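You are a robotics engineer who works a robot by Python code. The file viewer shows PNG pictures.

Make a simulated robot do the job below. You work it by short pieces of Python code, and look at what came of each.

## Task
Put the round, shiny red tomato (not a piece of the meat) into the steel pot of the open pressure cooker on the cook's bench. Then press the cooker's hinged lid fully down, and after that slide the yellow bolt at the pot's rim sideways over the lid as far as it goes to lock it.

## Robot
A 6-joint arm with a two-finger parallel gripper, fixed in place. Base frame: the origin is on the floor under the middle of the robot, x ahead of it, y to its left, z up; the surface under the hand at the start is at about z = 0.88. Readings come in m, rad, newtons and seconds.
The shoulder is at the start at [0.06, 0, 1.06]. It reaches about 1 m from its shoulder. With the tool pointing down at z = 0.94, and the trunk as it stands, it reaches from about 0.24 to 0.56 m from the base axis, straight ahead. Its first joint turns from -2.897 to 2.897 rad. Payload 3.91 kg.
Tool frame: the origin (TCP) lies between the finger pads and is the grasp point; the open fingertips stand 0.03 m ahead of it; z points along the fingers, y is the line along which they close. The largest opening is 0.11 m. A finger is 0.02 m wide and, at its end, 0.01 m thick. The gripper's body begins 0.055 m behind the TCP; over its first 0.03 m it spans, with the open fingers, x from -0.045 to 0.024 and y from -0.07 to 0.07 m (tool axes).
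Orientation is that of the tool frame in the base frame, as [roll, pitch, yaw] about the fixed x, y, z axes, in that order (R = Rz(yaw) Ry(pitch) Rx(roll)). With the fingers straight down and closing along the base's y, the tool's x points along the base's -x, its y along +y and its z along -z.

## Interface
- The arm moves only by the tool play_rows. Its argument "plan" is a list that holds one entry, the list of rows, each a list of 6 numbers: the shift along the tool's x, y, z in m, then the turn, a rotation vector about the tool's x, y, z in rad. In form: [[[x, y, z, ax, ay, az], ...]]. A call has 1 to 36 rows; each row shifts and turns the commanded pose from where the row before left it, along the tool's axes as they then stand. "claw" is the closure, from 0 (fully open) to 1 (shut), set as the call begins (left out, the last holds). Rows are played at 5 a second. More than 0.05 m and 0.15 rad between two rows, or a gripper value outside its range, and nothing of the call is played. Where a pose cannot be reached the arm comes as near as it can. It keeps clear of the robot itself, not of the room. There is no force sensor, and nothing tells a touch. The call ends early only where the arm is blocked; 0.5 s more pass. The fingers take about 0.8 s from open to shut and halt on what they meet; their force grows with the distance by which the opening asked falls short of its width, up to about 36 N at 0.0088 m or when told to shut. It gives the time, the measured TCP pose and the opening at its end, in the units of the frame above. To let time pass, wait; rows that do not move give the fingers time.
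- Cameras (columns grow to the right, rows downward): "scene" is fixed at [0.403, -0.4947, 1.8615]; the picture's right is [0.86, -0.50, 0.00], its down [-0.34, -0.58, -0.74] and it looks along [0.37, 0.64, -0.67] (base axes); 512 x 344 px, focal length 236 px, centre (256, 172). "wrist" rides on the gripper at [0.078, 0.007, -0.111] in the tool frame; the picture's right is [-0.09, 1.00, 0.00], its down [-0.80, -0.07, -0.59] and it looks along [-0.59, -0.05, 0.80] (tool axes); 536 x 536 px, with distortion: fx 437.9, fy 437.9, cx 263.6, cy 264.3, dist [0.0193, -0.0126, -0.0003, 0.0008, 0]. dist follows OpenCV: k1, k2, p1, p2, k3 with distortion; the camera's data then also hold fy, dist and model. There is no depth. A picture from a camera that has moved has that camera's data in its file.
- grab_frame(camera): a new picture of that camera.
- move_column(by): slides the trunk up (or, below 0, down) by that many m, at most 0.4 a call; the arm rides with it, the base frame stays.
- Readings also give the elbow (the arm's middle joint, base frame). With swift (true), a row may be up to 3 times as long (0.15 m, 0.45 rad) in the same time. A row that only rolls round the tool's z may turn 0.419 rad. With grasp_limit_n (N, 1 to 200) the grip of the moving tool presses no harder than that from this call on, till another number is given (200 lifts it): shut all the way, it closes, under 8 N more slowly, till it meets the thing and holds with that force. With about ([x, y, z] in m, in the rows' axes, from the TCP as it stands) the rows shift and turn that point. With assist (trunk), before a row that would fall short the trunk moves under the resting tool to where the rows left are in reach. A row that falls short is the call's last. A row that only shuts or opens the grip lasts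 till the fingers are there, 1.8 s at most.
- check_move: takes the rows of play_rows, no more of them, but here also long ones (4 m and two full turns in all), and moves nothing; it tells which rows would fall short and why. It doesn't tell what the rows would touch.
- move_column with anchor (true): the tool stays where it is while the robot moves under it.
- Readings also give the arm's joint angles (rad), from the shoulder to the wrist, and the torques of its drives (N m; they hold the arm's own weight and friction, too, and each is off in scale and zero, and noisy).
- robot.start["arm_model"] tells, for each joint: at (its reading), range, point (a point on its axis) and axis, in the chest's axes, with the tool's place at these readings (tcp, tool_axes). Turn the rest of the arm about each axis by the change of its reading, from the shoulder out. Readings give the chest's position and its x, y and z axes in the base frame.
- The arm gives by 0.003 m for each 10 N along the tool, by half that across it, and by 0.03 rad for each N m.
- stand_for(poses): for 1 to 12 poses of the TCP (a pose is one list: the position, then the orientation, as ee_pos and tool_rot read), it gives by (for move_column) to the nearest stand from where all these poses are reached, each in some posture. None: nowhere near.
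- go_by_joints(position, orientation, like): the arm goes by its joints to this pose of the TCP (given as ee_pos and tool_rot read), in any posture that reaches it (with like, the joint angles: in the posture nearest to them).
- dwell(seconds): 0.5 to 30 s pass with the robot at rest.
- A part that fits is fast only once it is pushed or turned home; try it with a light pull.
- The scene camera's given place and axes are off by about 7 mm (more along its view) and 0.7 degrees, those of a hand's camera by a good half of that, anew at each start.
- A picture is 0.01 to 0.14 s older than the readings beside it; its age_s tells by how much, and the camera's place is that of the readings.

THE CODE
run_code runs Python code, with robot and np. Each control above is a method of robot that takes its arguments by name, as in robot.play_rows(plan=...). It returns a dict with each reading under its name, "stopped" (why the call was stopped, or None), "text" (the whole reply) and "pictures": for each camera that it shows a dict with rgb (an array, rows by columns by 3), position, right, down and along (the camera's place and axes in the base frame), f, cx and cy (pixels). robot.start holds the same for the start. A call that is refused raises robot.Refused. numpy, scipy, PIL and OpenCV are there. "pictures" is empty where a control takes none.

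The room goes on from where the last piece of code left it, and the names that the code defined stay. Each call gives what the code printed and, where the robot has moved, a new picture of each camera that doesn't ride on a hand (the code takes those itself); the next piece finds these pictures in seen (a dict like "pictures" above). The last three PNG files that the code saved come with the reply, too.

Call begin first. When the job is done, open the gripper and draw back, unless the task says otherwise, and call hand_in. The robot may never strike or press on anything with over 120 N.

Request:
begin()

```text
The code runs in /workdir/runs/start0.
t: 0.0
ee_pos: [0.3485, -0.0743, 1.2491]
tool_rot: [3.141, 0.0, 3.141]
finger_gap: 0.1099
joint angles: [0.03, -0.049, 0.0, 1.573, 0.0, 1.618, -0.028]
joint torques: [-0.13, -5.66, 0.22, -8.51, -1.03, 0.05, -0.02]
elbow: [-0.0102, 0.0008, 1.4852]
trunk travel left (down, up): [-0.475, 0.065]
chest position: [-0.001, 0.001, 1.0599]
chest axes: [[1.0, 0.0, 0.0], [0.0, 1.0, 0.0001], [0.0, -0.0001, 1.0]]
at 0 s; pictures: scene
```

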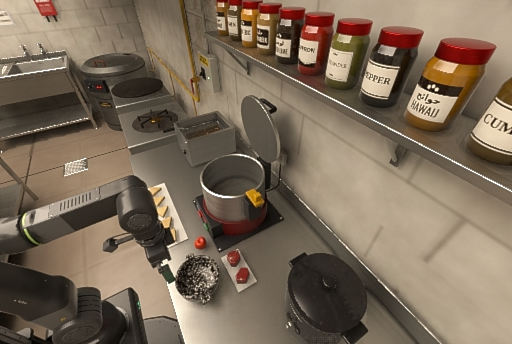

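```python
from PIL import Image
import cv2, json
print({k:v for k,v in robot.start.items() if k not in('pictures','text')})
s=robot.grab_frame(camera='scene'); w=robot.grab_frame(camera='wrist')
print(w['text'])
P=s['pictures']['scene']; W=w['pictures']['wrist']
print({k:v for k,v in P.items() if k!='rgb'}); print({k:v for k,v in W.items() if k!='rgb'})
def up(img,box,sc,name):
    im=Image.fromarray(img).crop(box); im=im.resize((im.width*sc,im.height*sc),Image.LANCZOS); im.save(name)
up(P['rgb'],(130,80,330,320),5,'a.png')
up(W['rgb'],(0,0,536,536),2,'b.png')
```

```text
{'stopped': None, 't': 0.0, 'ee_pos': [0.3485, -0.0743, 1.2491], 'tool_rot': [3.141, 0.0, 3.141], 'finger_gap': 0.1099, 'joint angles': [0.03, -0.049, 0.0, 1.573, 0.0, 1.618, -0.028], 'joint torques': [-0.13, -5.66, 0.22, -8.51, -1.03, 0.05, -0.02], 'elbow': [-0.0102, 0.0008, 1.4852], 'trunk travel left (down, up)': [-0.475, 0.065], 'chest position': [-0.001, 0.001, 1.0599], 'chest axes': [[1.0, 0.0, 0.0], [0.0, 1.0, 0.0001], [0.0, -0.0001, 1.0]], 'arm_model': {'at': [0.0288, -0.04869, 0.0, 1.57237, 0.00017, 1.61757, -0.02758], 'range': [[-2.86234, 2.86234], [-1.46608, 2.05949], [0.0, 0.0], [0.03491, 2.6529], [-2.86234, 2.86234], [-2.00713, 2.00713], [-3.00197, 3.00197]], 'point': [[0.06, 0.0001, -0.1799], [0.06, 0.0001, 0.0001], [0.0538, 0.0003, 0.129], [-0.0108, 0.0022, 0.4272], [0.1066, -0.0012, 0.3827], [0.3492, -0.0733, 0.3942], [0.3492, -0.0733, 0.3242]], 'axis': [[0.0, -0.0001, -1.0], [0.0288, 0.9996, -0.0001], [0.0, 0.0, 0.0], [0.0288, 0.9996, -0.0001], [0.9985, -0.0288, 0.0471], [0.0288, 0.9996, 0.0001], [0.0004, 0.0, -1.0]], 'slides': [False, False, False, False, False, False, False], 'tcp': [0.3493, -0.0733, 0.1892], 'tool_axes': [[-1.0, 0.0013, -0.0004], [0.0013, 1.0, 0.0], [0.0004, 0.0, -1.0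]]}}
taken
{'position': array([ 0.403 , -0.4947,  1.8615]), 'right': array([ 0.8646, -0.5025,  0.    ]), 'down': array([-0.3366, -0.5792, -0.7424]), 'along': array([ 0.3731,  0.6419, -0.6699]), 'f': 235.7, 'cx': 256.0, 'cy': 172.0, 'age_s': 0.113}
{'position': array([ 0.2708, -0.0655,  1.361 ]), 'right': array([8.840e-02, 9.961e-01, 5.000e-04]), 'down': array([ 0.7997, -0.0712,  0.5962]), 'along': array([ 0.5938, -0.0524, -0.8029]), 'f': 437.9, 'cx': 263.6, 'cy': 264.3, 'fy': 437.9, 'dist': array([ 0.0193, -0.0126, -0.0003,  0.0008,  0.    ]), 'model': 'radial', 'age_s': 0.11}
at 0 s; pictures: a.png, b.png
```

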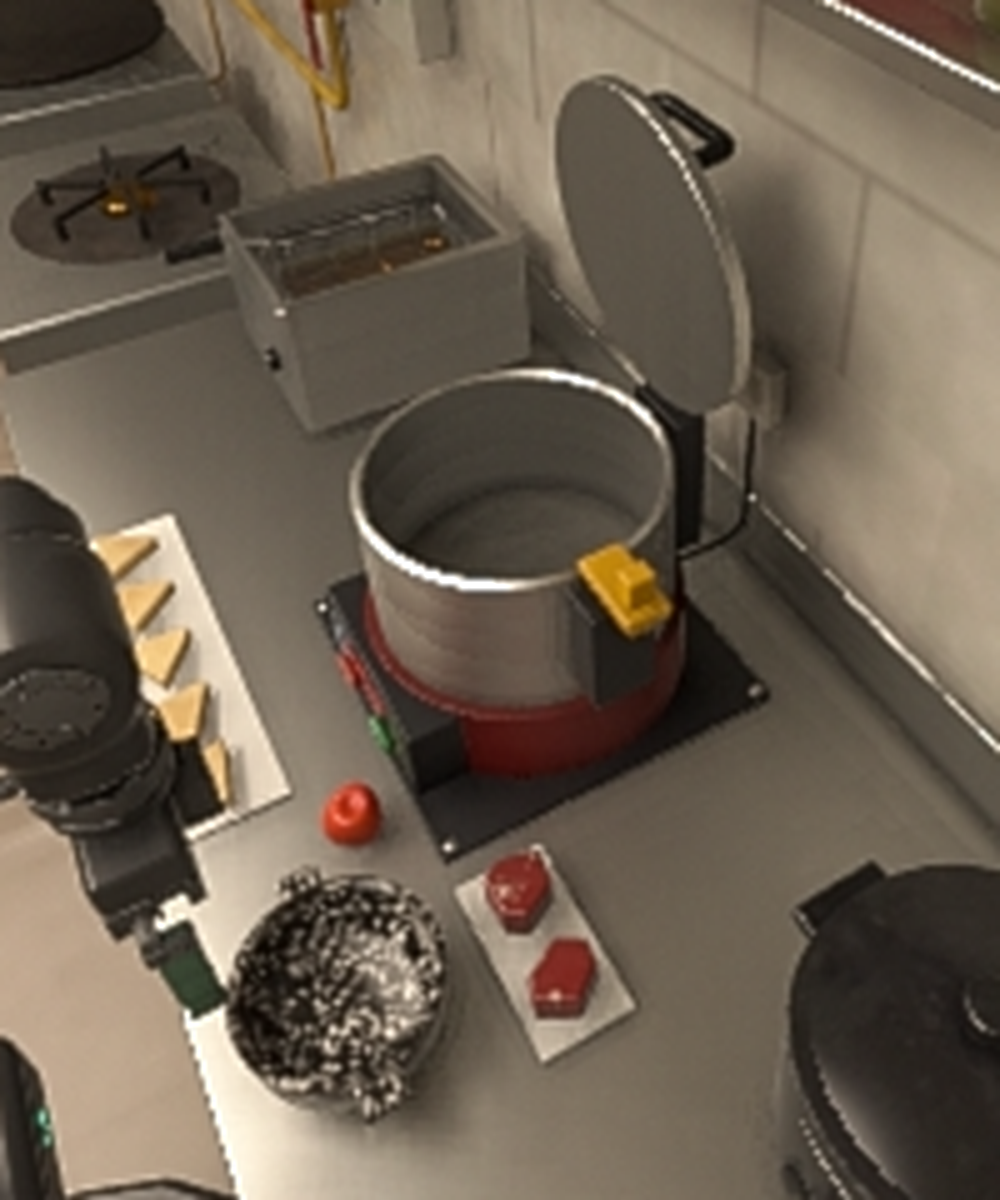

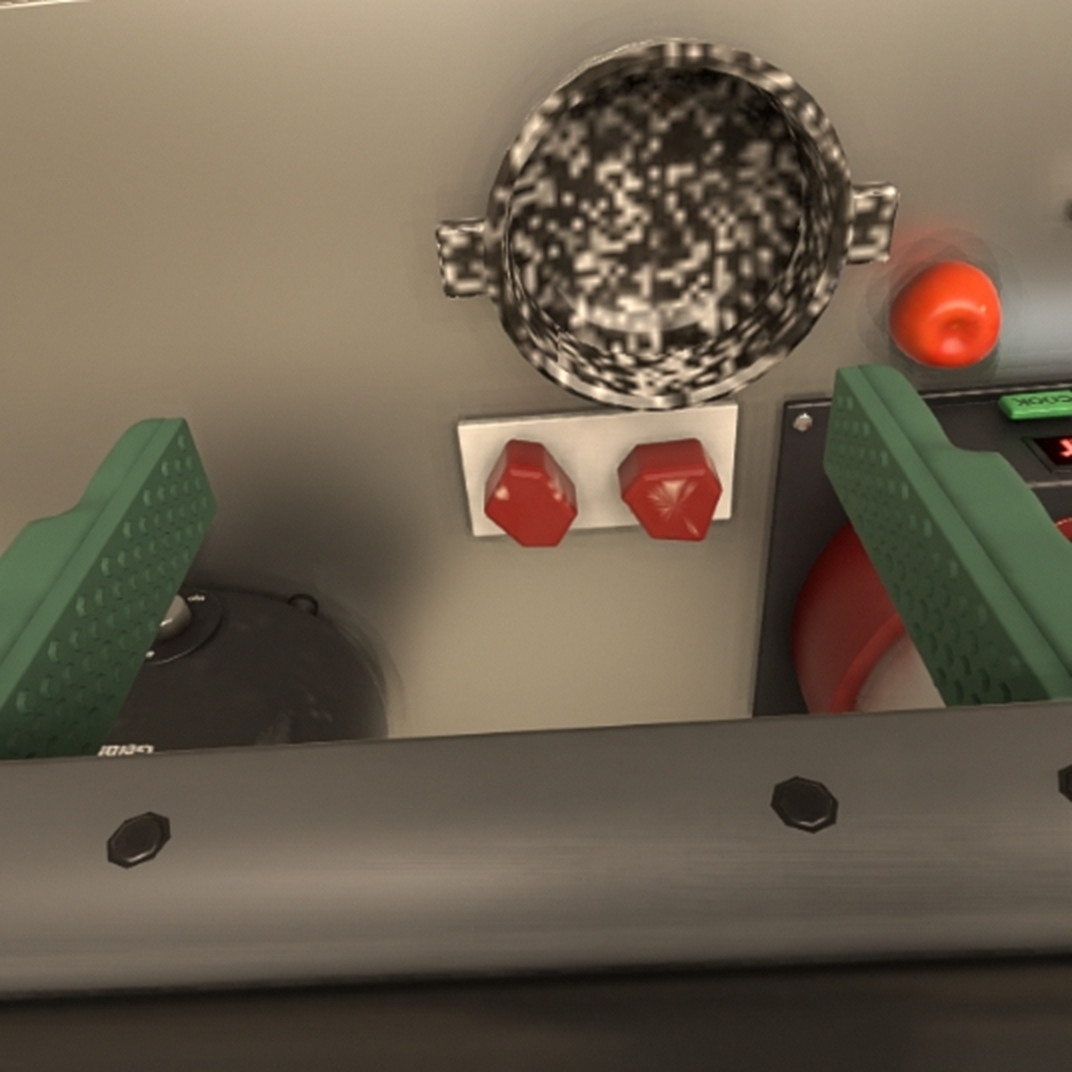

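```python
from scipy.spatial.transform import Rotation as Rot
np.set_printoptions(precision=4,suppress=True)
def ray(C,u,v):
    x=(u-C['cx'])/C['f']; y=(v-C['cy'])/C.get('fy',C['f'])
    if 'dist' in C:
        K=np.array([[C['f'],0,C['cx']],[0,C['fy'],C['cy']],[0,0,1]])
        x,y=cv2.undistortPoints(np.array([[[u,v]]],float),K,np.array(C['dist']))[0,0]
    d=C['along']+x*C['right']+y*C['down']
    return np.array(C['position']),d/np.linalg.norm(d)
def onz(C,u,v,z):
    o,d=ray(C,u,v); return o+d*(z-o[2])/d[2]
def proj(C,p):
    q=np.array(p)-C['position']; x=q@C['right']/(q@C['along']); y=q@C['down']/(q@C['along'])
    if 'dist' in C:
        k1,k2,p1,p2,k3=C['dist']; r2=x*x+y*y; f=1+k1*r2+k2*r2*r2
        x,y=x*f+2*p1*x*y+p2*(r2+2*x*x), y*f+p1*(r2+2*y*y)+2*p2*x*y
    return np.array([C['cx']+C['f']*x,C['cy']+C.get('fy',C['f'])*y])
def tri(*obs):
    A=np.zeros((3,3));b=np.zeros(3);rs=[]
    for C,u,v in obs:
        o,d=ray(C,u,v);M=np.eye(3)-np.outer(d,d);A+=M;b+=M@o;rs.append((o,M))
    p=np.linalg.solve(A,b); return p,[round(float(np.linalg.norm(M@(p-o))),4) for o,M in rs]
P0,W0=P,W
def sp(x,y): return (130+x/5-0.5,80+y/5-0.5)
print('tomato',tri((P,*sp(352,815)),(W,945/2,315/2)))
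print('screw',tri((P,*sp(449,847)),(W,803/2,422/2)))
print('plate corner',tri((P,*sp(545,1063)),(W,458/2,420/2)))
for n,xy in dict(screwFR=(449,847),screwFL=(322,606),screwBR=(755,691)).items(): print(n,onz(P,*sp(*xy),0.89))
for z in (1.05,1.1,1.15):
  print(z)
  for n,xy in dict(l=(355,490),r=(675,455),n=(500,588),f=(530,370),bolt=(625,585)).items(): print(n,onz(P,*sp(*xy),z))
```

```text
tomato (array([0.4759, 0.1356, 0.9144]), [0.0051, 0.0051])
screw (array([0.5414, 0.0702, 0.902 ]), [0.006, 0.006])
plate corner (array([ 0.5337, -0.1339,  0.8832]), [0.0032, 0.0032])
screwFR [0.54   0.0711 0.89  ]
screwFL [0.5363 0.4046 0.89  ]
screwBR [0.8778 0.0751 0.89  ]
1.05
l [0.5939 0.387  1.05  ]
r [0.8988 0.2708 1.05  ]
n [0.6631 0.1952 1.05  ]
f [0.8333 0.4753 1.05  ]
bolt [0.7643 0.1406 1.05  ]
1.1
l [0.5821 0.3327 1.1   ]
r [0.8683 0.2236 1.1   ]
n [0.6471 0.1527 1.1   ]
f [0.8068 0.4155 1.1   ]
bolt [0.742  0.1015 1.1   ]
1.15
l [0.5704 0.2784 1.15  ]
r [0.8377 0.1765 1.15  ]
n [0.631  0.1102 1.15  ]
f [0.7803 0.3557 1.15  ]
bolt [0.7198 0.0623 1.15  ]
at 0 s; pictures: none, as the robot has not moved
```

```python
state={'r':robot.start}
def pose(r=None):
    r=r or state['r']; return np.array(r['ee_pos'],float),Rot.from_euler('xyz',r['tool_rot'])
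RD=Rot.from_matrix(np.array([[-1,0,0],[0,1,0],[0,0,-1]],float))
def ori(tilt=0,yaw=0,roll=0):
    # tilt: fingers lean forward (+x) deg ; yaw about base z ; roll about the tool z
    return Rot.from_euler('z',yaw,degrees=True)*Rot.from_euler('y',-tilt,degrees=True)*RD*Rot.from_euler('z',roll,degrees=True)
def mkrows(wps,start=None,step=0.03,astep=0.1):
    p,R=start or pose(); rows=[]
    for q,Q in wps:
        q=np.array(q,float); Q=R if Q is None else Q
        rv=(R.inv()*Q).as_rotvec(); n=max(1,int(np.ceil(max(np.linalg.norm(q-p)/step,np.linalg.norm(rv)/astep))))
        d=(q-p)/n
        for i in range(n):
            rows.append([float(x) for x in list(R.inv().apply(d))+list(rv/n)]); R=R*Rot.from_rotvec(rv/n)
        p=q
    return rows
def rep(r):
    state['r']=r
    p,R=pose(r); print('pos',p,'z',R.as_matrix()[:,2],'y',R.as_matrix()[:,1],'gap',r['finger_gap'],'stop',r['stopped'],'\n  q',r['joint angles'],'tq',r['joint torques'],'elb',r['elbow'],'chest',r['chest position'][2])
def go(wps,step=0.03,astep=0.1,**kw):
    rows=mkrows(wps,step=step,astep=astep)
    for i in range(0,len(rows),36):
        r=robot.play_rows(plan=[rows[i:i+36]],**kw); rep(r)
        if r['stopped']: print(r['text']); break
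    return r
def chk(wps,start=None):
    rows=mkrows(wps,step=0.1,astep=0.3)
    r=robot.check_move(plan=[rows]); print(r['text'])
shots={}
def wshot(name,sc=2):
    C=robot.grab_frame(camera='wrist')['pictures']['wrist']; shots[name]=C
    up(C['rgb'],(0,0,536,536),sc,name+'.png'); return C
def sshot(name,box=(130,80,330,320),sc=5):
    C=robot.grab_frame(camera='scene')['pictures']['scene']; shots[name]=C
    up(C['rgb'],box,sc,name+'.png'); return C
chk([((0.42,0.2,1.36),ori(25))])
```

```text
every row is in reach
at 0 s; pictures: scene
```

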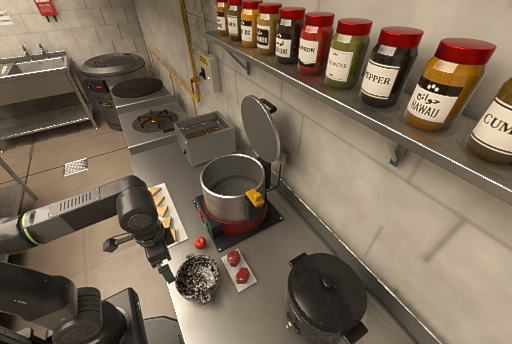

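```python
go([((0.42,0.2,1.36),ori(25))]); wshot('w1')
```

```text
pos [0.4217 0.2007 1.36  ] z [ 0.4205  0.0035 -0.9073] y [-0.0053  1.      0.0014] gap 0.1099 stop None 
  q [-0.812, 0.061, 0.0, 1.278, -0.309, 1.496, 0.784] tq [-0.01, -9.3, -0.04, -8.99, -1.19, -0.32, -0.05] elb [0.0445, -0.0156, 1.4913] chest 1.0599
at 3 s; pictures: scene, w1.png
```

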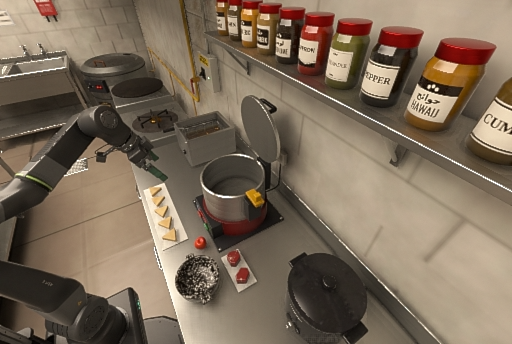

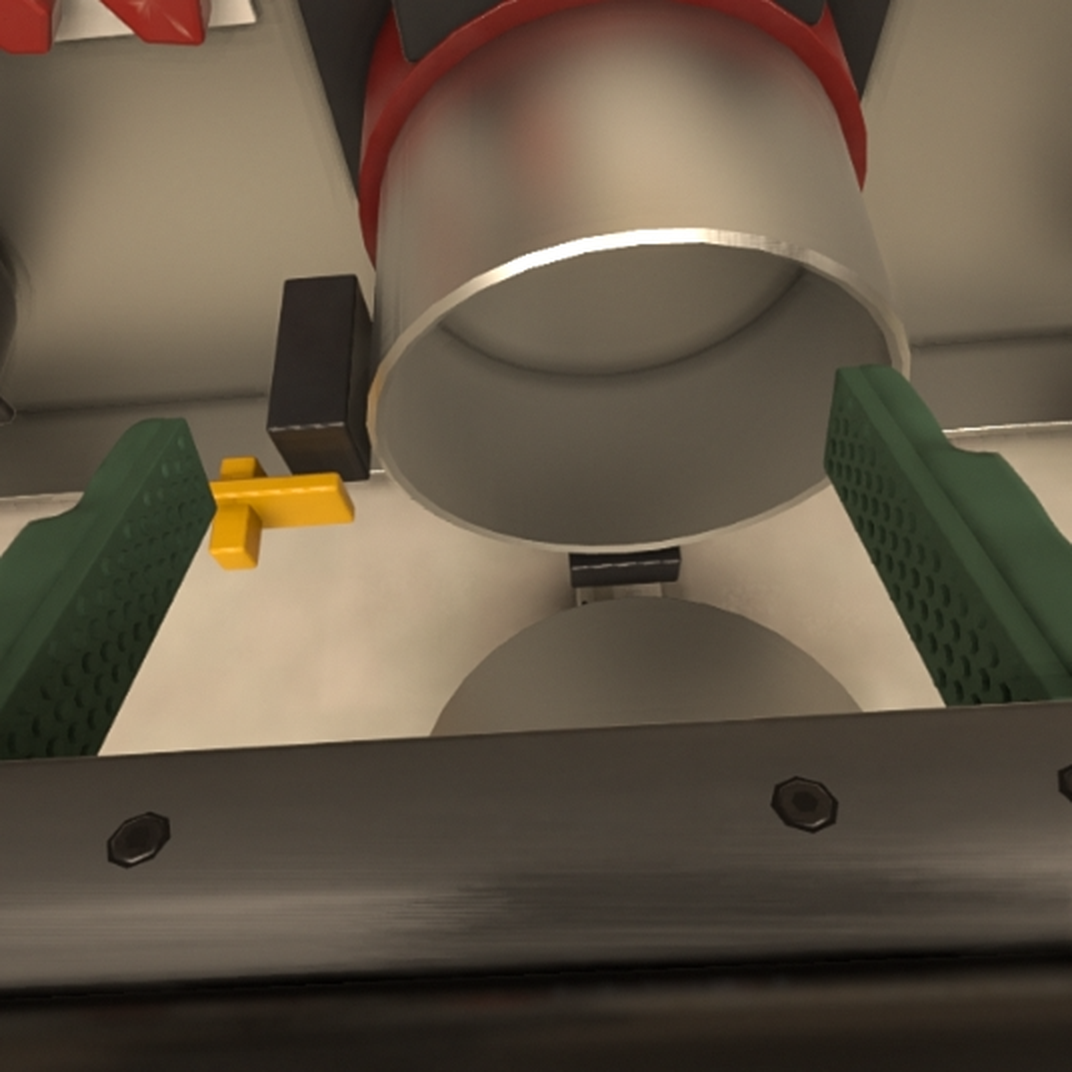

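```python
go([((0.45,0.2,1.42),ori(58))]); wshot('w2')
```

```text
pos [0.4491 0.1982 1.4215] z [ 0.8484 -0.0062 -0.5293] y [ 0.0071  1.     -0.0003] gap 0.1099 stop None 
  q [-0.895, -0.04, 0.0, 1.492, -0.848, 1.093, 1.072] tq [0.09, -6.98, 0.21, -8.89, -1.51, -0.51, 0.02] elb [0.0188, -0.0527, 1.4894] chest 1.0599
at 5 s; pictures: scene, w2.png
```

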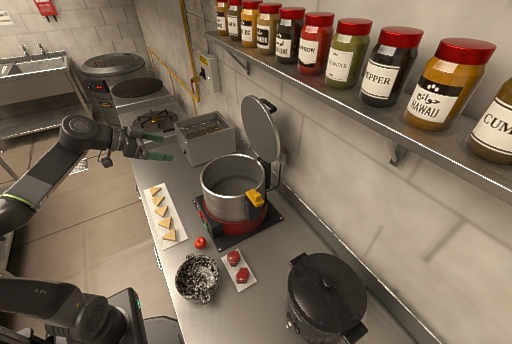

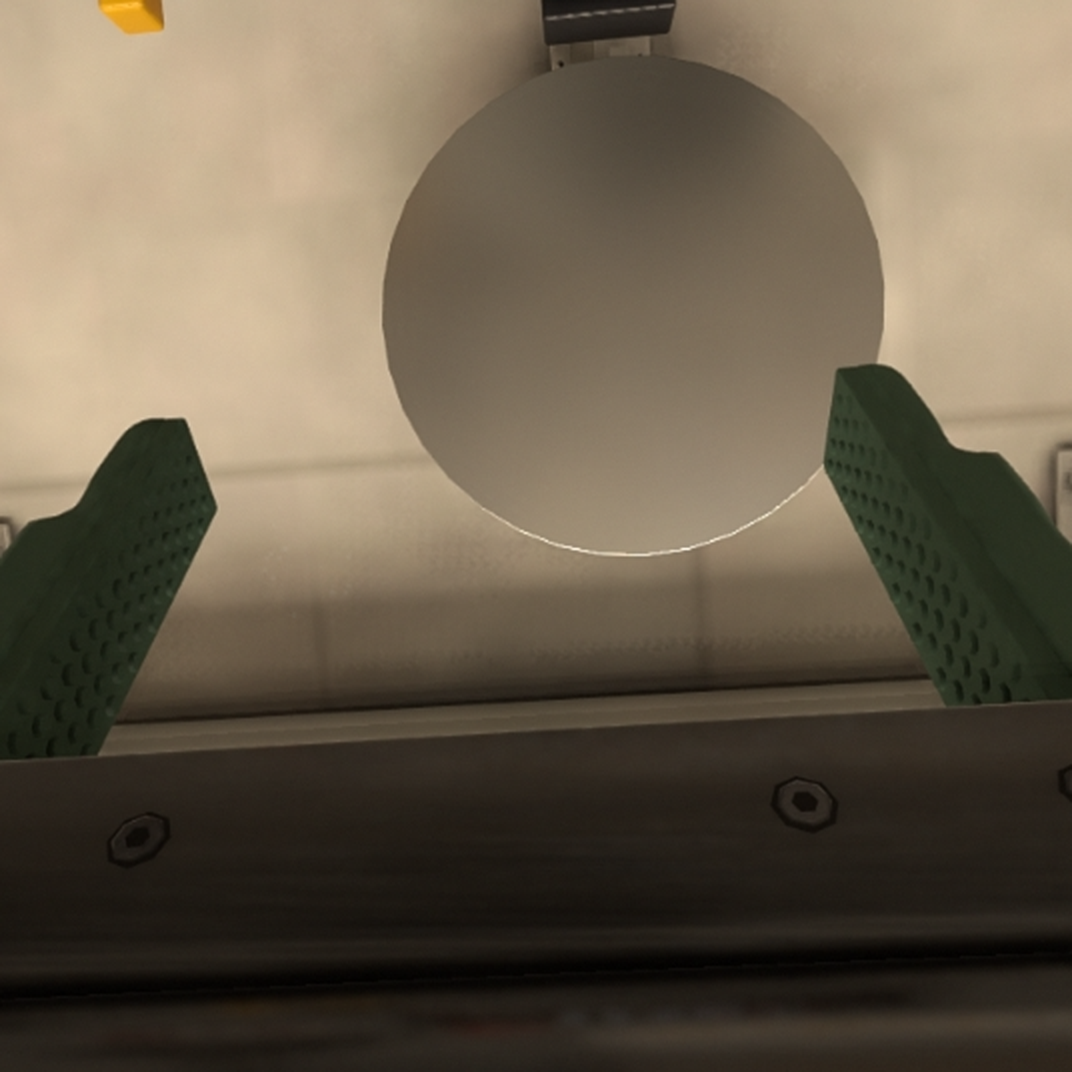

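```python
wp=[((0.58,-0.02,1.33),ori(48,42))]
chk(wp)
go(wp); wshot('w3')
```

```text
every row is in reach
pos [ 0.5815 -0.0193  1.3301] z [ 0.5557  0.4977 -0.666 ] y [-0.6692  0.7431 -0.0031] gap 0.1099 stop None 
  q [0.168, 0.234, 0.0, 1.154, 0.668, 1.23, -0.962] tq [-0.24, -13.1, 0.16, -9.71, -0.29, -0.59, 0.0] elb [0.1104, -0.0078, 1.4895] chest 1.0602
at 8 s; pictures: scene, w3.png
```

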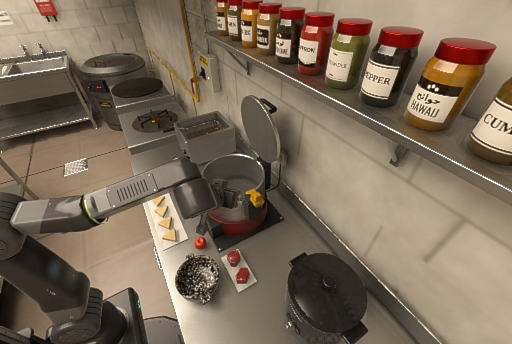

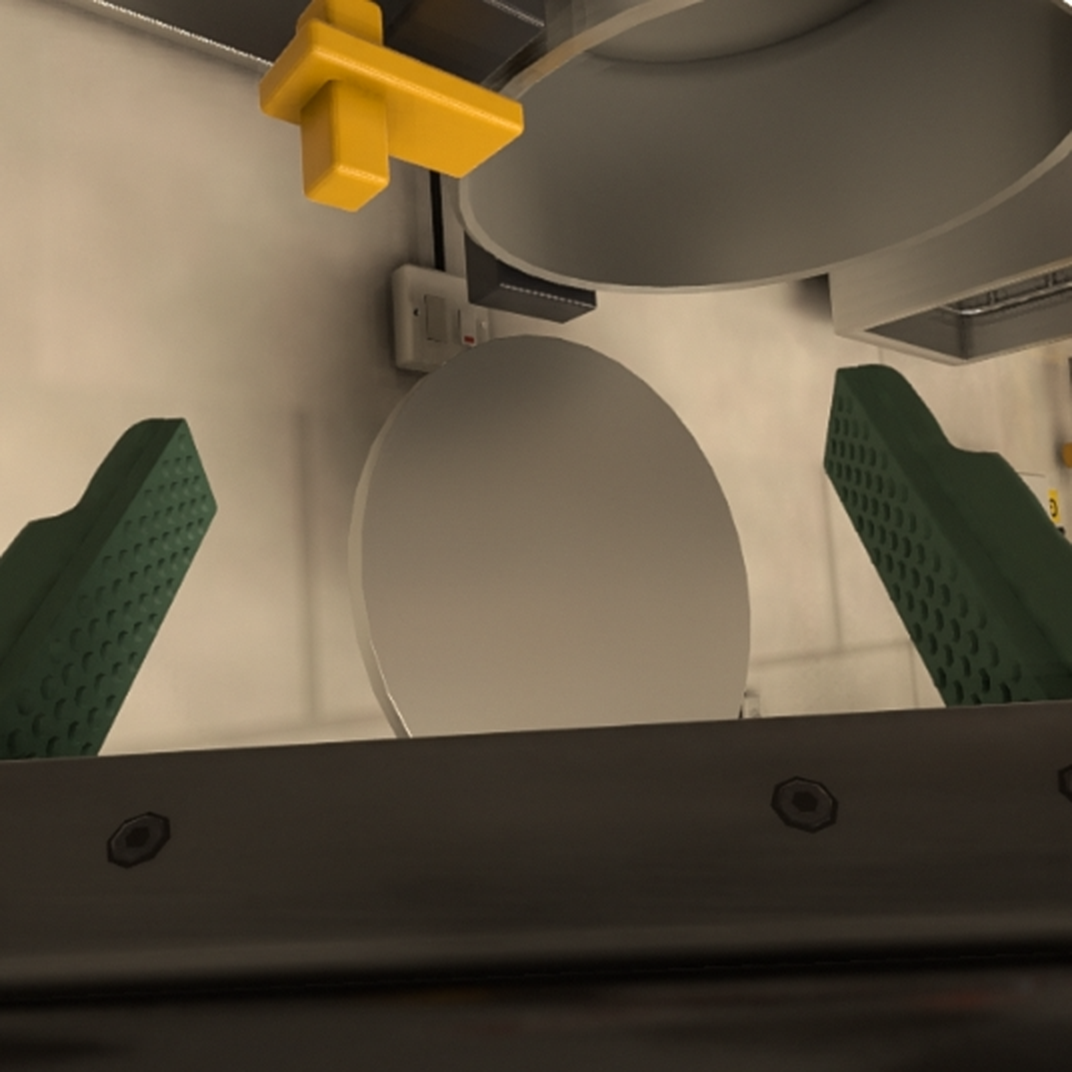

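```python
from scipy.optimize import least_squares
def h(x,y): return (x/2-0.25,y/2-0.25)
w1,w2,w3=shots['w1'],shots['w2'],shots['w3']
rim=[(w1,h(*p)) for p in [(367,420),(378,372),(420,318),(500,266),(600,235),(680,228),(770,238),(850,272),(900,325),(400,490),(480,533),(570,551),(680,547),(770,520),(820,492)]]+[(w3,h(*p)) for p in [(458,195),(480,245),(560,283),(660,293),(760,287),(860,265),(960,228),(1050,172)]]
def f(x): return [np.linalg.norm(onz(C,*uv,x[2])[:2]-x[:2])-x[3] for C,uv in rim]
s=least_squares(f,[0.7,0.24,1.12,0.13]); print('rim',s.x,np.abs(s.fun).max())
lid=[(w2,h(*p)) for p in [(383,305),(400,215),(450,135),(530,77),(630,54),(730,72),(820,135),(870,215),(884,295),(800,490),(720,540),(630,555),(540,538),(460,490),(402,405)]]+[(w3,h(*p)) for p in [(535,335),(620,362),(690,435),(735,530),(750,630),(742,700),(362,560),(375,470),(420,385),(372,650),(408,730)]]+[(w1,h(*p)) for p in [(435,730),(500,643),(570,607),(650,597),(740,612),(810,655),(858,708)]]
def f2(x):
    n=np.array([np.cos(x[4])*np.cos(x[5]),np.cos(x[4])*np.sin(x[5]),-np.sin(x[4])]);out=[]
    for C,uv in lid:
        o,d=ray(C,*uv);p=o+d*((x[:3]-o)@n)/(d@n);out.append(np.linalg.norm(p-x[:3])-x[3])
    return out
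s2=least_squares(f2,[0.87,0.24,1.28,0.14,0,0]); print('lid',s2.x,np.degrees(s2.x[4:]),np.abs(s2.fun).max())
for n,a,b in [('knob top front-right(-x,-y)',(209,548),(305,195)),('knob top (-x,+y)',(249,548),(340,175)),('knob top (+x,+y)',(257,566),(390,182)),('bolt tip top front',(340,497),(523,130)),('bolt tip top back',(354,520),(462,178)),('hinge top front -y',(571,567),(500,286)),('hinge top front +y',(680,562),(596,305))]:
    print(n,tri((w1,*h(*a)),(w3,*h(*b))))
up(w1['rgb'],(90,200,210,300),8,'a.png'); up(w3['rgb'],(120,0,280,120),6,'b.png')
up(P0['rgb'],(232,88,292,168),12,'c.png')
```

```text
rim [0.7105 0.2455 1.1499 0.1458] 0.0034195168730137004
lid [ 0.8502  0.2456  1.3266  0.1486 -0.0935 -0.0202] [-5.3546 -1.1575] 0.003878631696190321
knob top front-right(-x,-y) (array([0.7113, 0.012 , 1.2099]), [0.0063, 0.0063])
knob top (-x,+y) (array([0.7221, 0.0285, 1.1998]), [0.0012, 0.0012])
knob top (+x,+y) (array([0.7093, 0.0381, 1.2116]), [0.0046, 0.0046])
bolt tip top front (array([0.6964, 0.085 , 1.1831]), [0.0021, 0.0021])
bolt tip top back (array([0.7311, 0.0842, 1.1817]), [0.0012, 0.0012])
hinge top front -y (array([0.8653, 0.2051, 1.1554]), [0.0012, 0.0012])
hinge top front +y (array([0.8661, 0.2823, 1.155 ]), [0.0006, 0.0006])
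at 8 s; pictures: a.png, b.png, c.png
```

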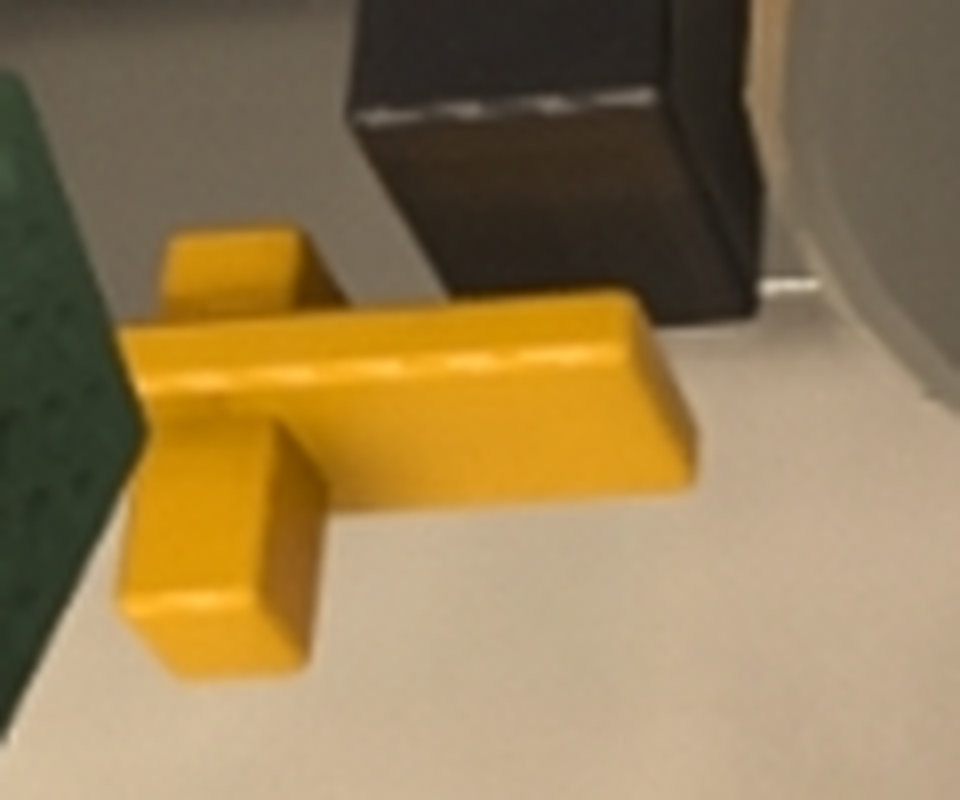

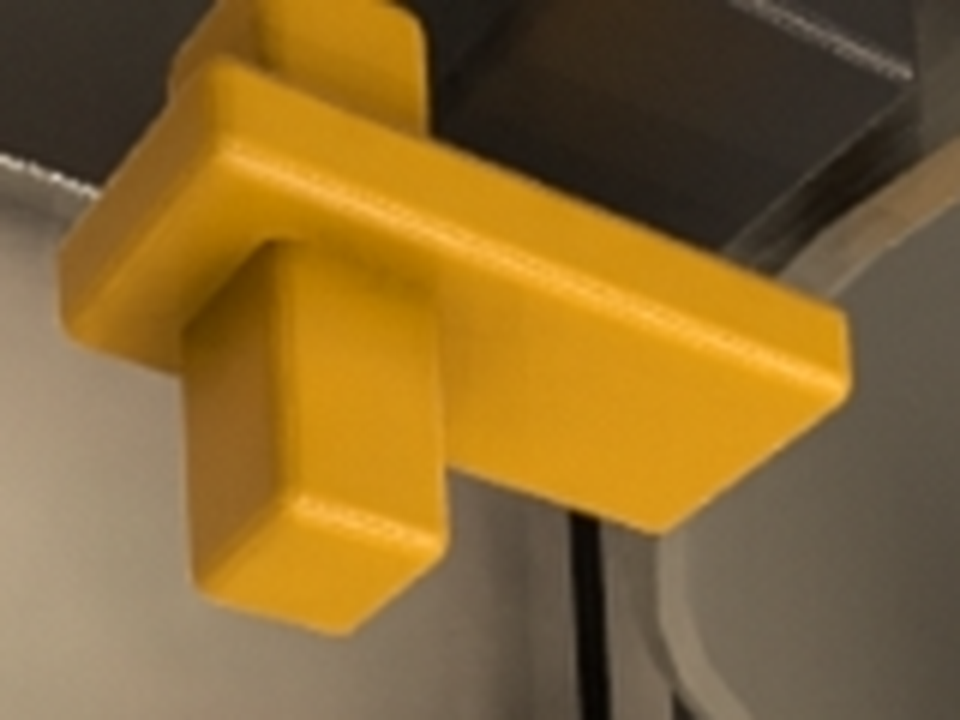

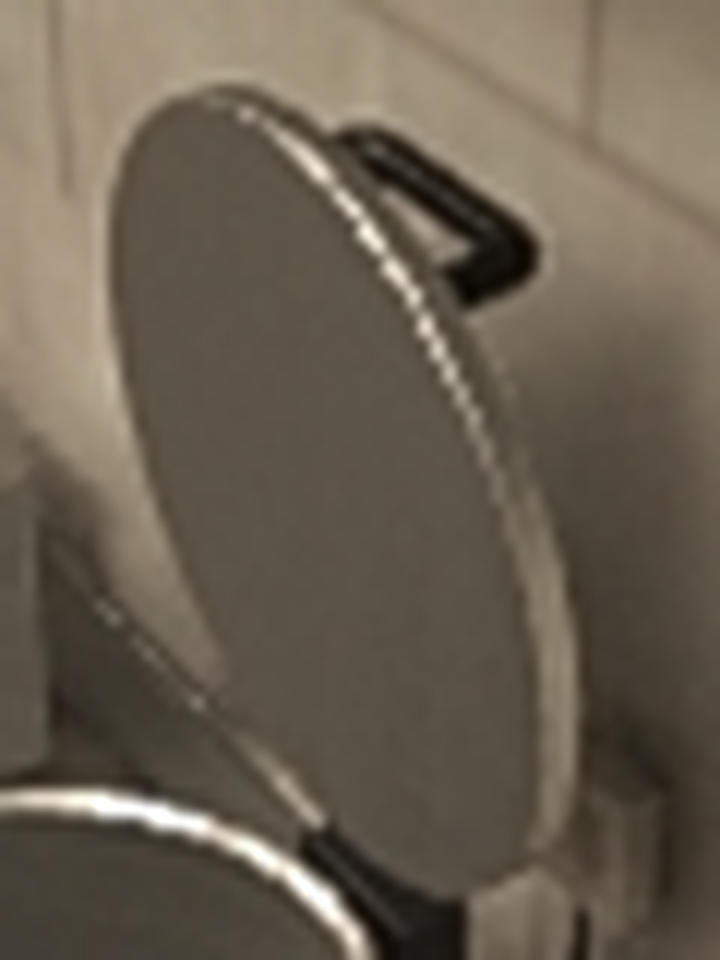

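```python
go([((0.56,-0.03,1.45),ori(72,35))]); wshot('w4')
go([((0.45,0.08,1.30),ori(10,10)),((0.44,0.136,1.12),ori(-8))]); wshot('w5')
```

```text
pos [ 0.5597 -0.027   1.45  ] z [ 0.7777  0.5421 -0.3182] y [-0.5709  0.821   0.0034] gap 0.1099 stop None 
  q [0.288, 0.096, 0.0, 1.134, 0.981, 1.103, -0.969] tq [0.01, -9.86, 0.02, -9.59, 0.36, -0.59, -0.07] elb [0.0499, 0.0027, 1.4917] chest 1.0602
pos [0.4423 0.1354 1.1181] z [-0.1346 -0.0021 -0.9909] y [-0.0038  1.     -0.0016] gap 0.1099 stop None 
  q [-0.469, 0.347, 0.0, 1.532, 0.061, 1.382, 0.45] tq [0.24, -14.84, 0.34, -7.45, -0.88, 0.13, -0.08] elb [0.1474, 0.0444, 1.4827] chest 1.0601
at 14 s; pictures: scene, w4.png, w5.png
```

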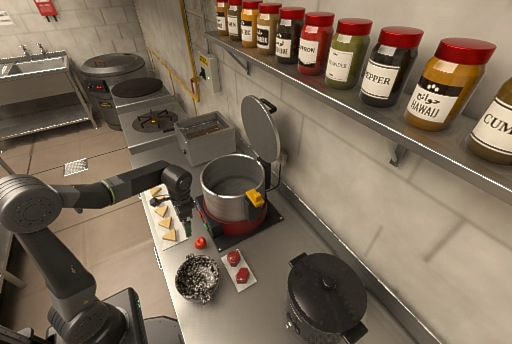

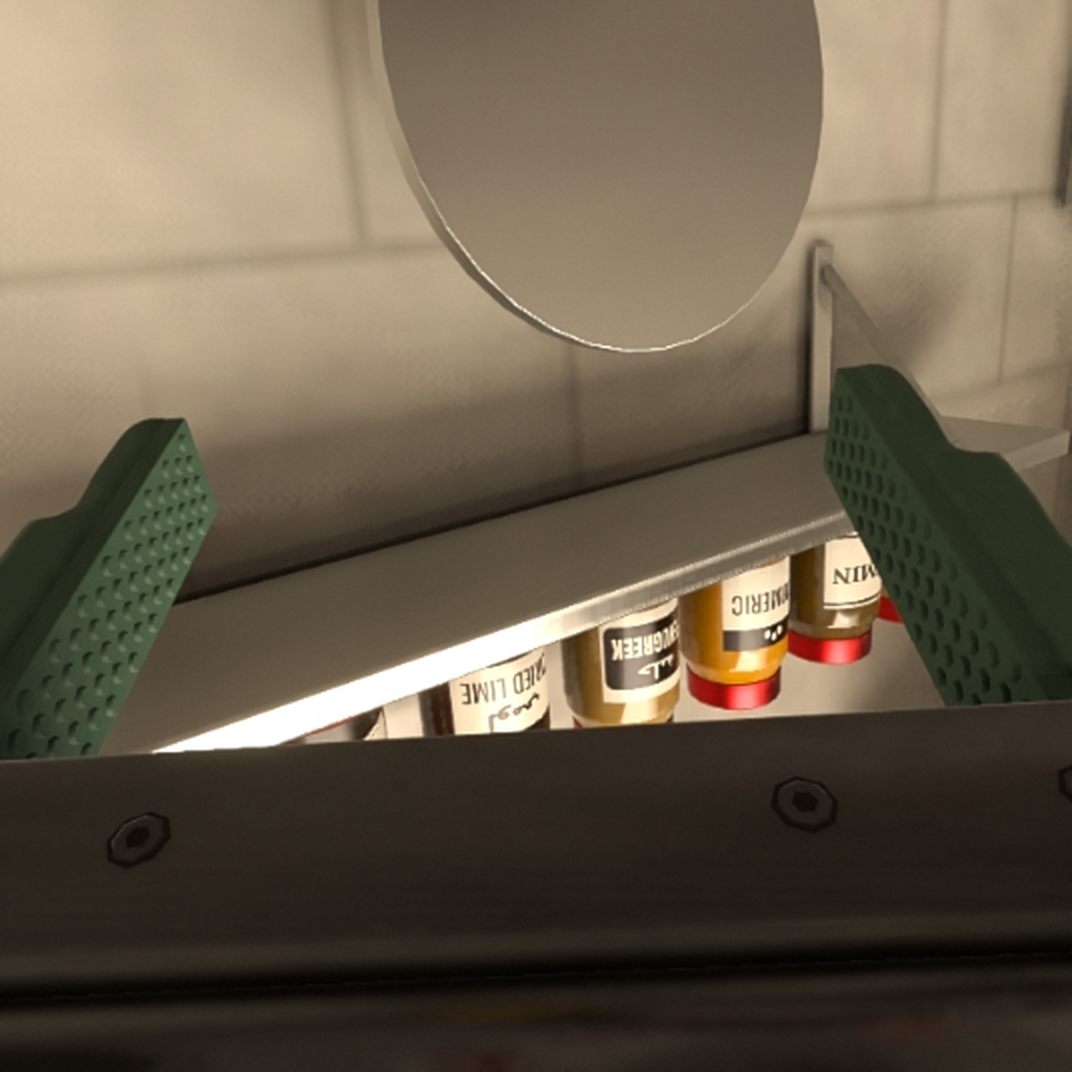

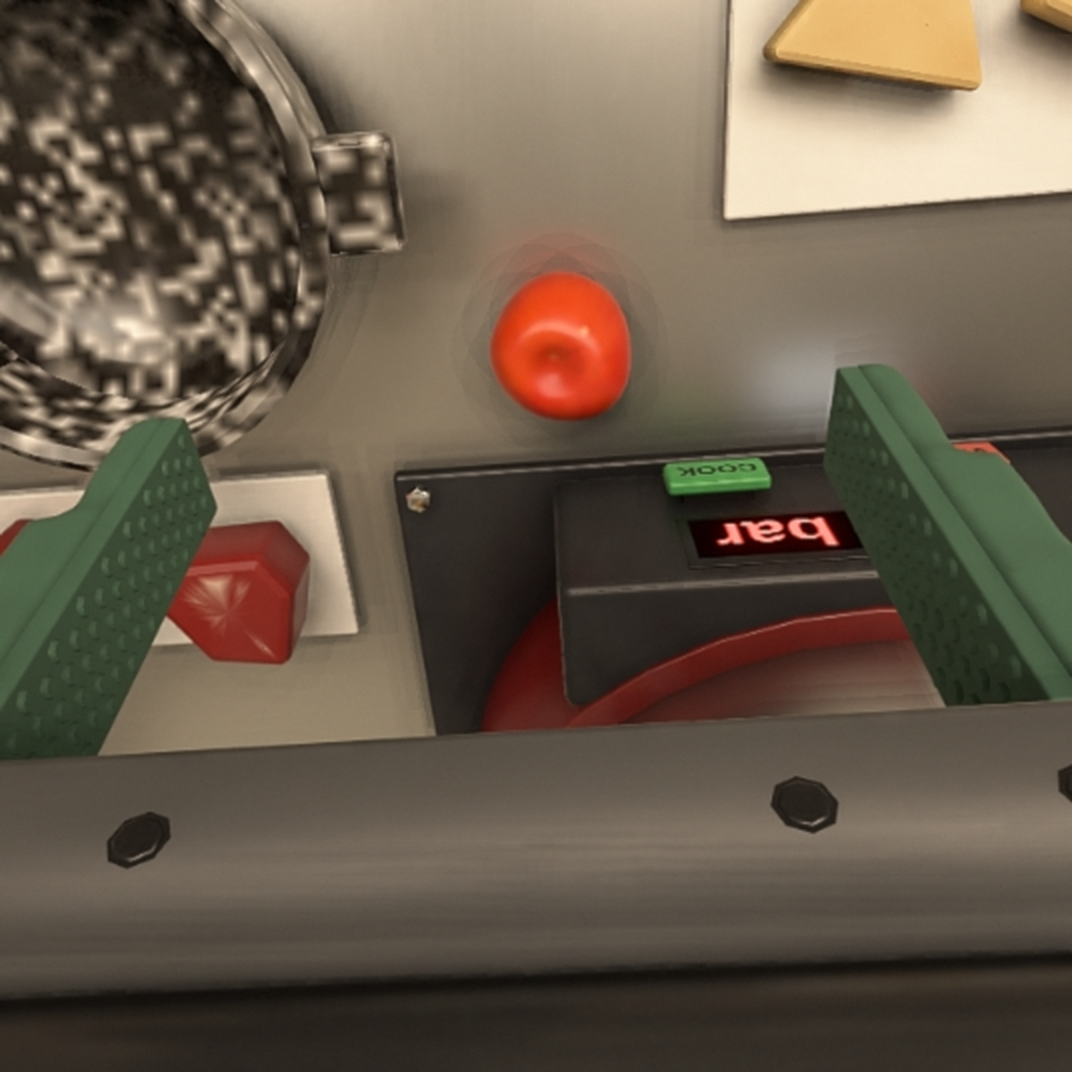

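```python
w4,w5=shots['w4'],shots['w5']
t,e=tri((W0,*h(945,314)),(w5,*h(561,346))); print('tomato',t,e, 'diam',140/2/437.9*np.linalg.norm(t-w5['position']))
print('screw',tri((W0,*h(803,422)),(w5,*h(418,499))))
print('plate corner',tri((W0,*h(738,402)),(w5,*h(327,472))))
print('handle',tri((W0,*h(888,260)),(w5,*h(404,248))),tri((W0,*h(897,184)),(w5,*h(390,133))))
print('cook',tri((W0,*h(1010,417)),(w5,*h(670,493))))
print('tray',onz(w5,*h(724,219),0.885))
print('bracket',tri((w2,*h(1060,447)),(w4,*h(815,243))))
def onx(C,u,v,x):
    o,d=ray(C,u,v); return o+d*(x-o[0])/d[0]
for X in (0.98,1.0,1.02,1.05): print(X,onx(w4,*h(500,515),X),onx(w2,*h(500,700),X))
for Z in (1.6,1.62,1.64,1.66): print(Z,onz(w4,*h(450,655),Z),onz(P0,350,112,Z))
for tl in (0,10,20,30):
  for z in (1.2,1.1,1.05,1.0):
    R=ori(tl,15)
    r=robot.stand_for(poses=[[0.70,0.245,z]+list(R.as_euler('xyz'))]); print(tl,z,r['text'])
```

```text
tomato [0.4801 0.1428 0.9091] [0.0006, 0.0006] diam 0.055174235204255816
screw (array([0.5468, 0.0764, 0.8985]), [0.0007, 0.0007])
plate corner (array([0.5327, 0.0378, 0.8937]), [0.0004, 0.0004])
handle (array([0.4327, 0.0938, 0.9453]), [0.0008, 0.0008]) (array([0.3989, 0.0939, 0.9411]), [0.0007, 0.0007])
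cook (array([0.537 , 0.1821, 0.9275]), [0.0004, 0.0004])
tray [0.4421 0.2084 0.885 ]
bracket (array([0.9959, 0.5677, 1.4314]), [0.0008, 0.0008])
0.98 [0.98   0.2087 1.5945] [0.98   0.1355 1.5957]
1.0 [1.     0.2202 1.6015] [1.     0.1333 1.6012]
1.02 [1.02   0.2318 1.6084] [1.02   0.1311 1.6067]
1.05 [1.05   0.2491 1.6189] [1.05   0.1279 1.615 ]
1.6 [0.8104 0.0742 1.6   ] [ 0.84   -0.1745  1.6   ]
1.62 [0.8484 0.0922 1.62  ] [ 0.8065 -0.199   1.62  ]
1.64 [0.8865 0.1103 1.64  ] [ 0.7731 -0.2234  1.64  ]
1.66 [0.9245 0.1284 1.66  ] [ 0.7397 -0.2479  1.66  ]
0 1.2 by: None
0 1.1 by: 0.0
0 1.05 by: 0.0
0 1.0 by: 0.0
10 1.2 by: 0.0
10 1.1 by: 0.0
10 1.05 by: 0.0
10 1.0 by: 0.0
20 1.2 by: 0.0
20 1.1 by: 0.0
20 1.05 by: 0.0
20 1.0 by: 0.0
30 1.2 by: 0.0
30 1.1 by: 0.0
30 1.05 by: 0.0
30 1.0 by: 0.0
at 14 s; pictures: scene
```

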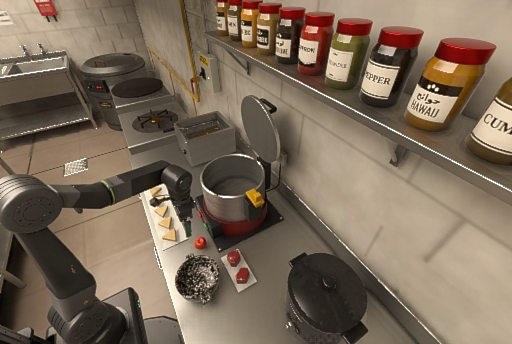

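```python
def oncyl(C,u,v,c=(0.7105,0.2455),r=0.139):
    o,d=ray(C,u,v); oo=o[:2]-c; a=d[:2]@d[:2]; b=2*oo@d[:2]; cc=oo@oo-r*r
    return o+d*(-b+np.sqrt(b*b-4*a*cc))/(2*a)
for p in [(445,328),(520,365),(600,376),(700,352),(795,272)]: print(oncyl(w1,*h(*p)))
for p in [(600,56),(680,65),(780,45)]: print(oncyl(w3,*h(*p)))
for p in [(450,512),(530,480),(600,492)]: print(oncyl(P0,*sp(*p)))
r=robot.play_rows(plan=[[[0]*6]*2],claw=0.5); rep(r); wshot('w6')
r=robot.play_rows(plan=[[[0]*6]*2],claw=1); rep(r); wshot('w7'); sshot('s1',(110,150,230,270),8)
```

```text
[0.7829 0.1269 0.9962]
[0.8315 0.177  0.9957]
[0.8493 0.2381 0.9984]
[0.8315 0.3139 0.9974]
[0.7643 0.3736 0.9893]
[0.8449 0.2809 0.9991]
[0.8212 0.3296 1.0007]
[0.7731 0.3696 0.9997]
[0.6869 0.3825 0.9771]
[0.7762 0.368  0.9938]
[0.8322 0.3127 0.9946]
pos [0.4419 0.1339 1.1161] z [-0.1356 -0.0021 -0.9908] y [-0.0038  1.     -0.0016] gap 0.0549 stop None 
  q [-0.468, 0.347, 0.0, 1.532, 0.061, 1.384, 0.449] tq [0.53, -14.11, 0.21, -7.37, -0.93, 0.07, -0.09] elb [0.1491, 0.0416, 1.4796] chest 1.0601
pos [0.4422 0.1342 1.1156] z [-0.1366 -0.0032 -0.9906] y [-0.0049  1.     -0.0026] gap 0.0 stop None 
  q [-0.469, 0.349, 0.0, 1.532, 0.061, 1.384, 0.449] tq [0.05, -14.44, -0.09, -7.73, -0.89, 0.15, -0.02] elb [0.1491, 0.0416, 1.4796] chest 1.0601
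at 17 s; pictures: scene, w6.png, w7.png, s1.png
```

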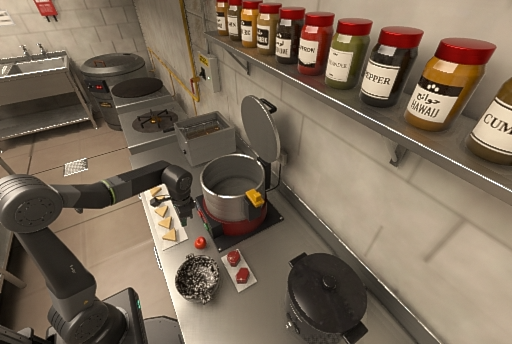

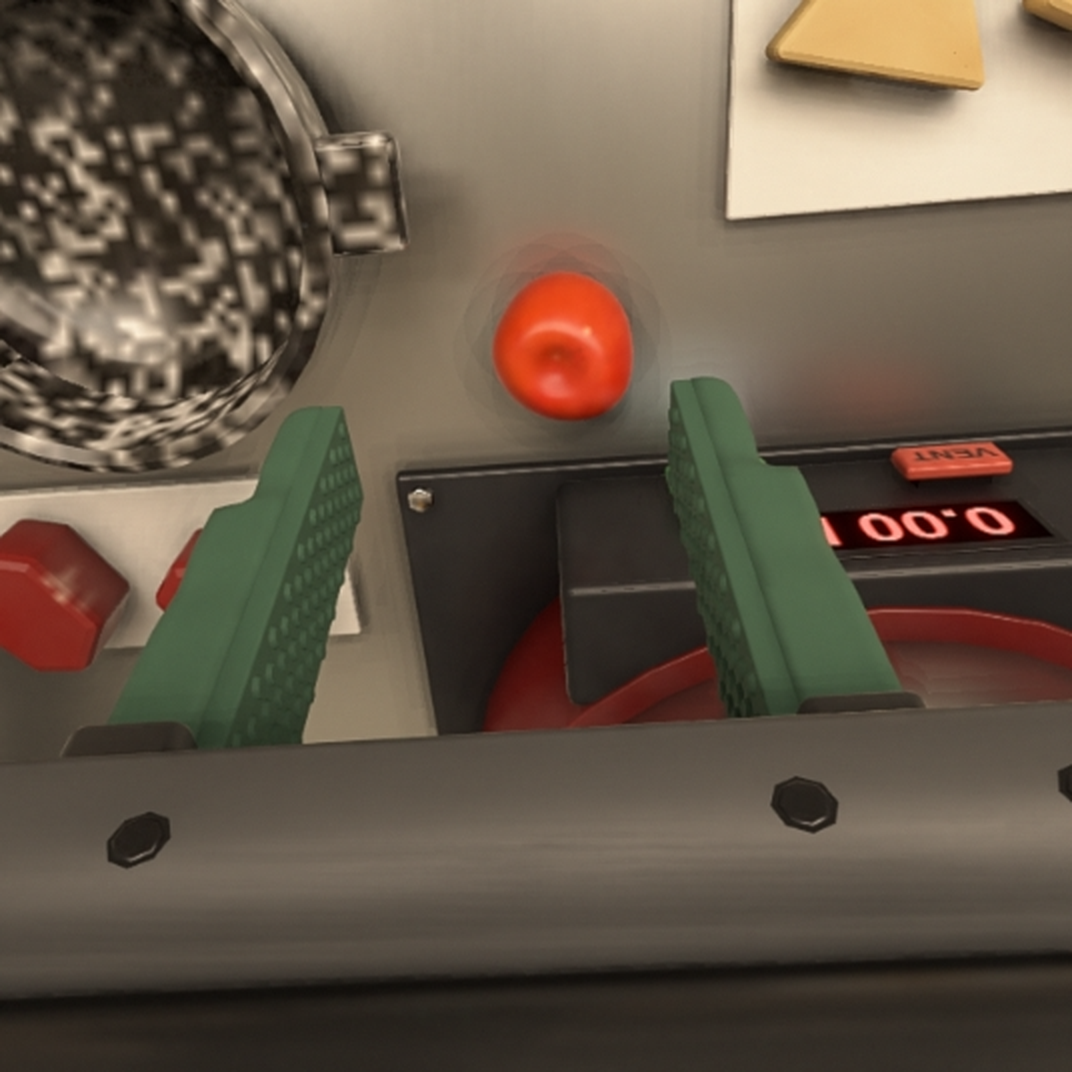

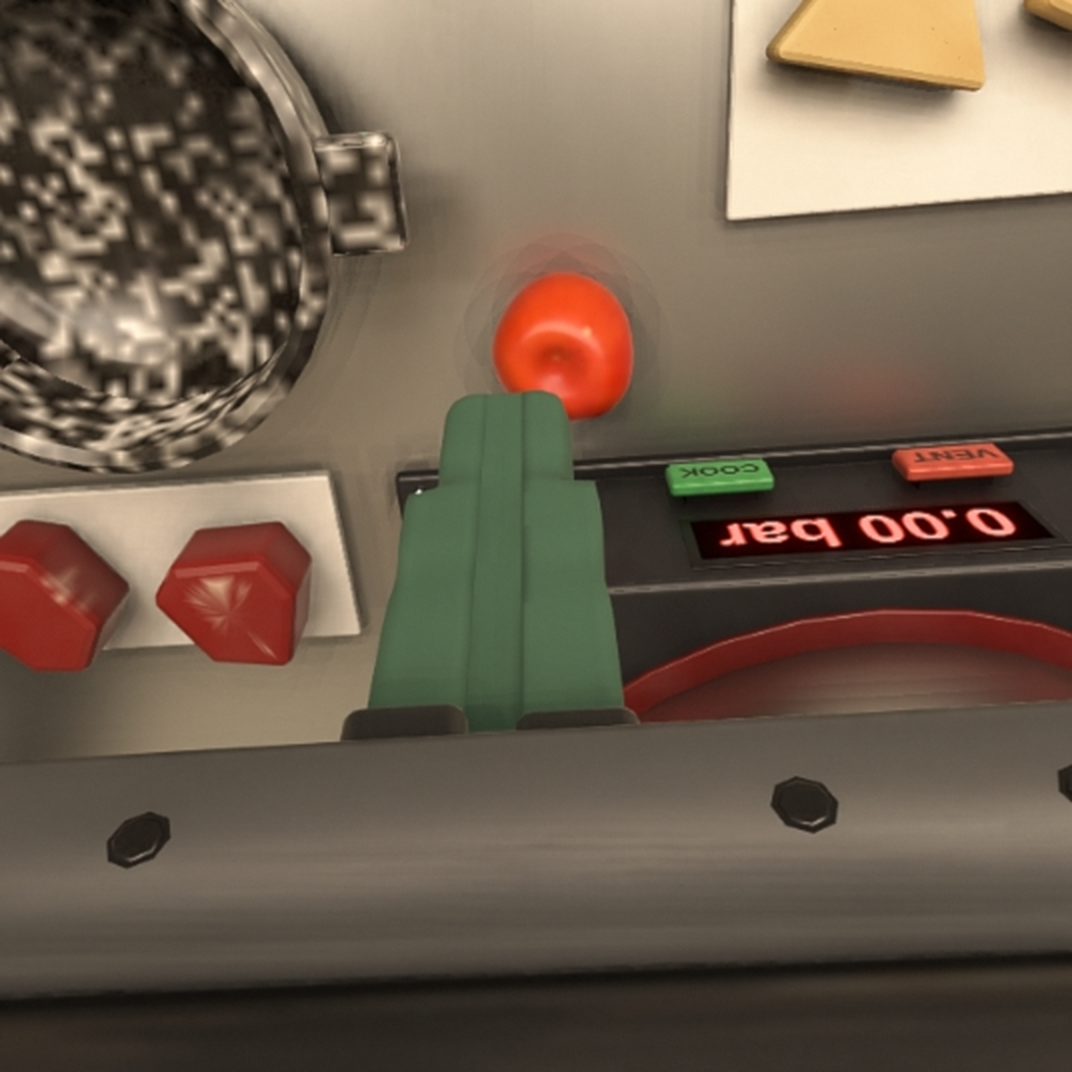

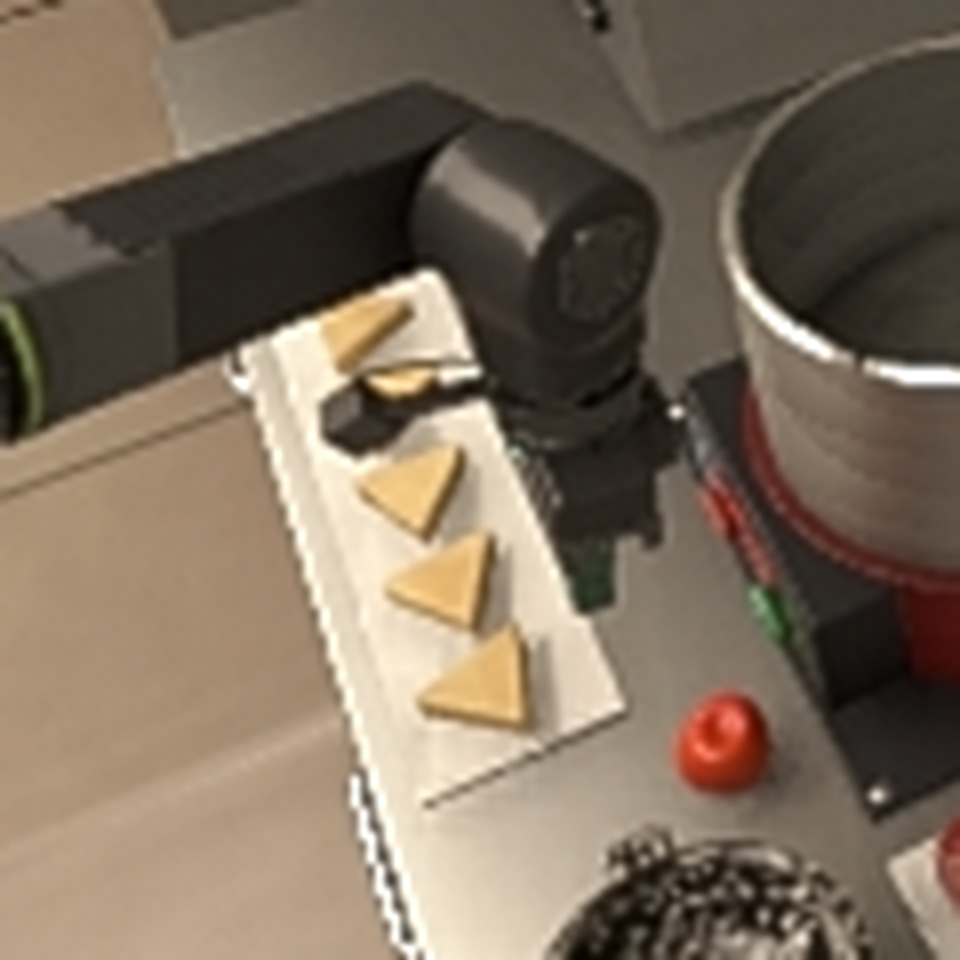

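```python
Rg=ori(8); zg=Rg.as_matrix()[:,2]
g=t-0.014*zg; print(g)
go([(g-0.09*zg,Rg)],step=0.02,claw=0.18); C=wshot('w8')
print(proj(C,t)*2)
```

```text
[0.4781 0.1428 0.9229]
pos [0.4668 0.1418 1.0149] z [ 0.1386  0.0015 -0.9904] y [0.0004 1.     0.0016] gap 0.0904 stop None 
  q [-0.52, 0.438, 0.0, 1.782, -0.096, 0.801, 0.583] tq [-0.08, -16.02, 0.23, -5.99, -0.97, -0.2, 0.07] elb [0.1779, 0.0678, 1.4723] chest 1.0601
[534.174  260.6329]
at 19 s; pictures: scene, w8.png
```

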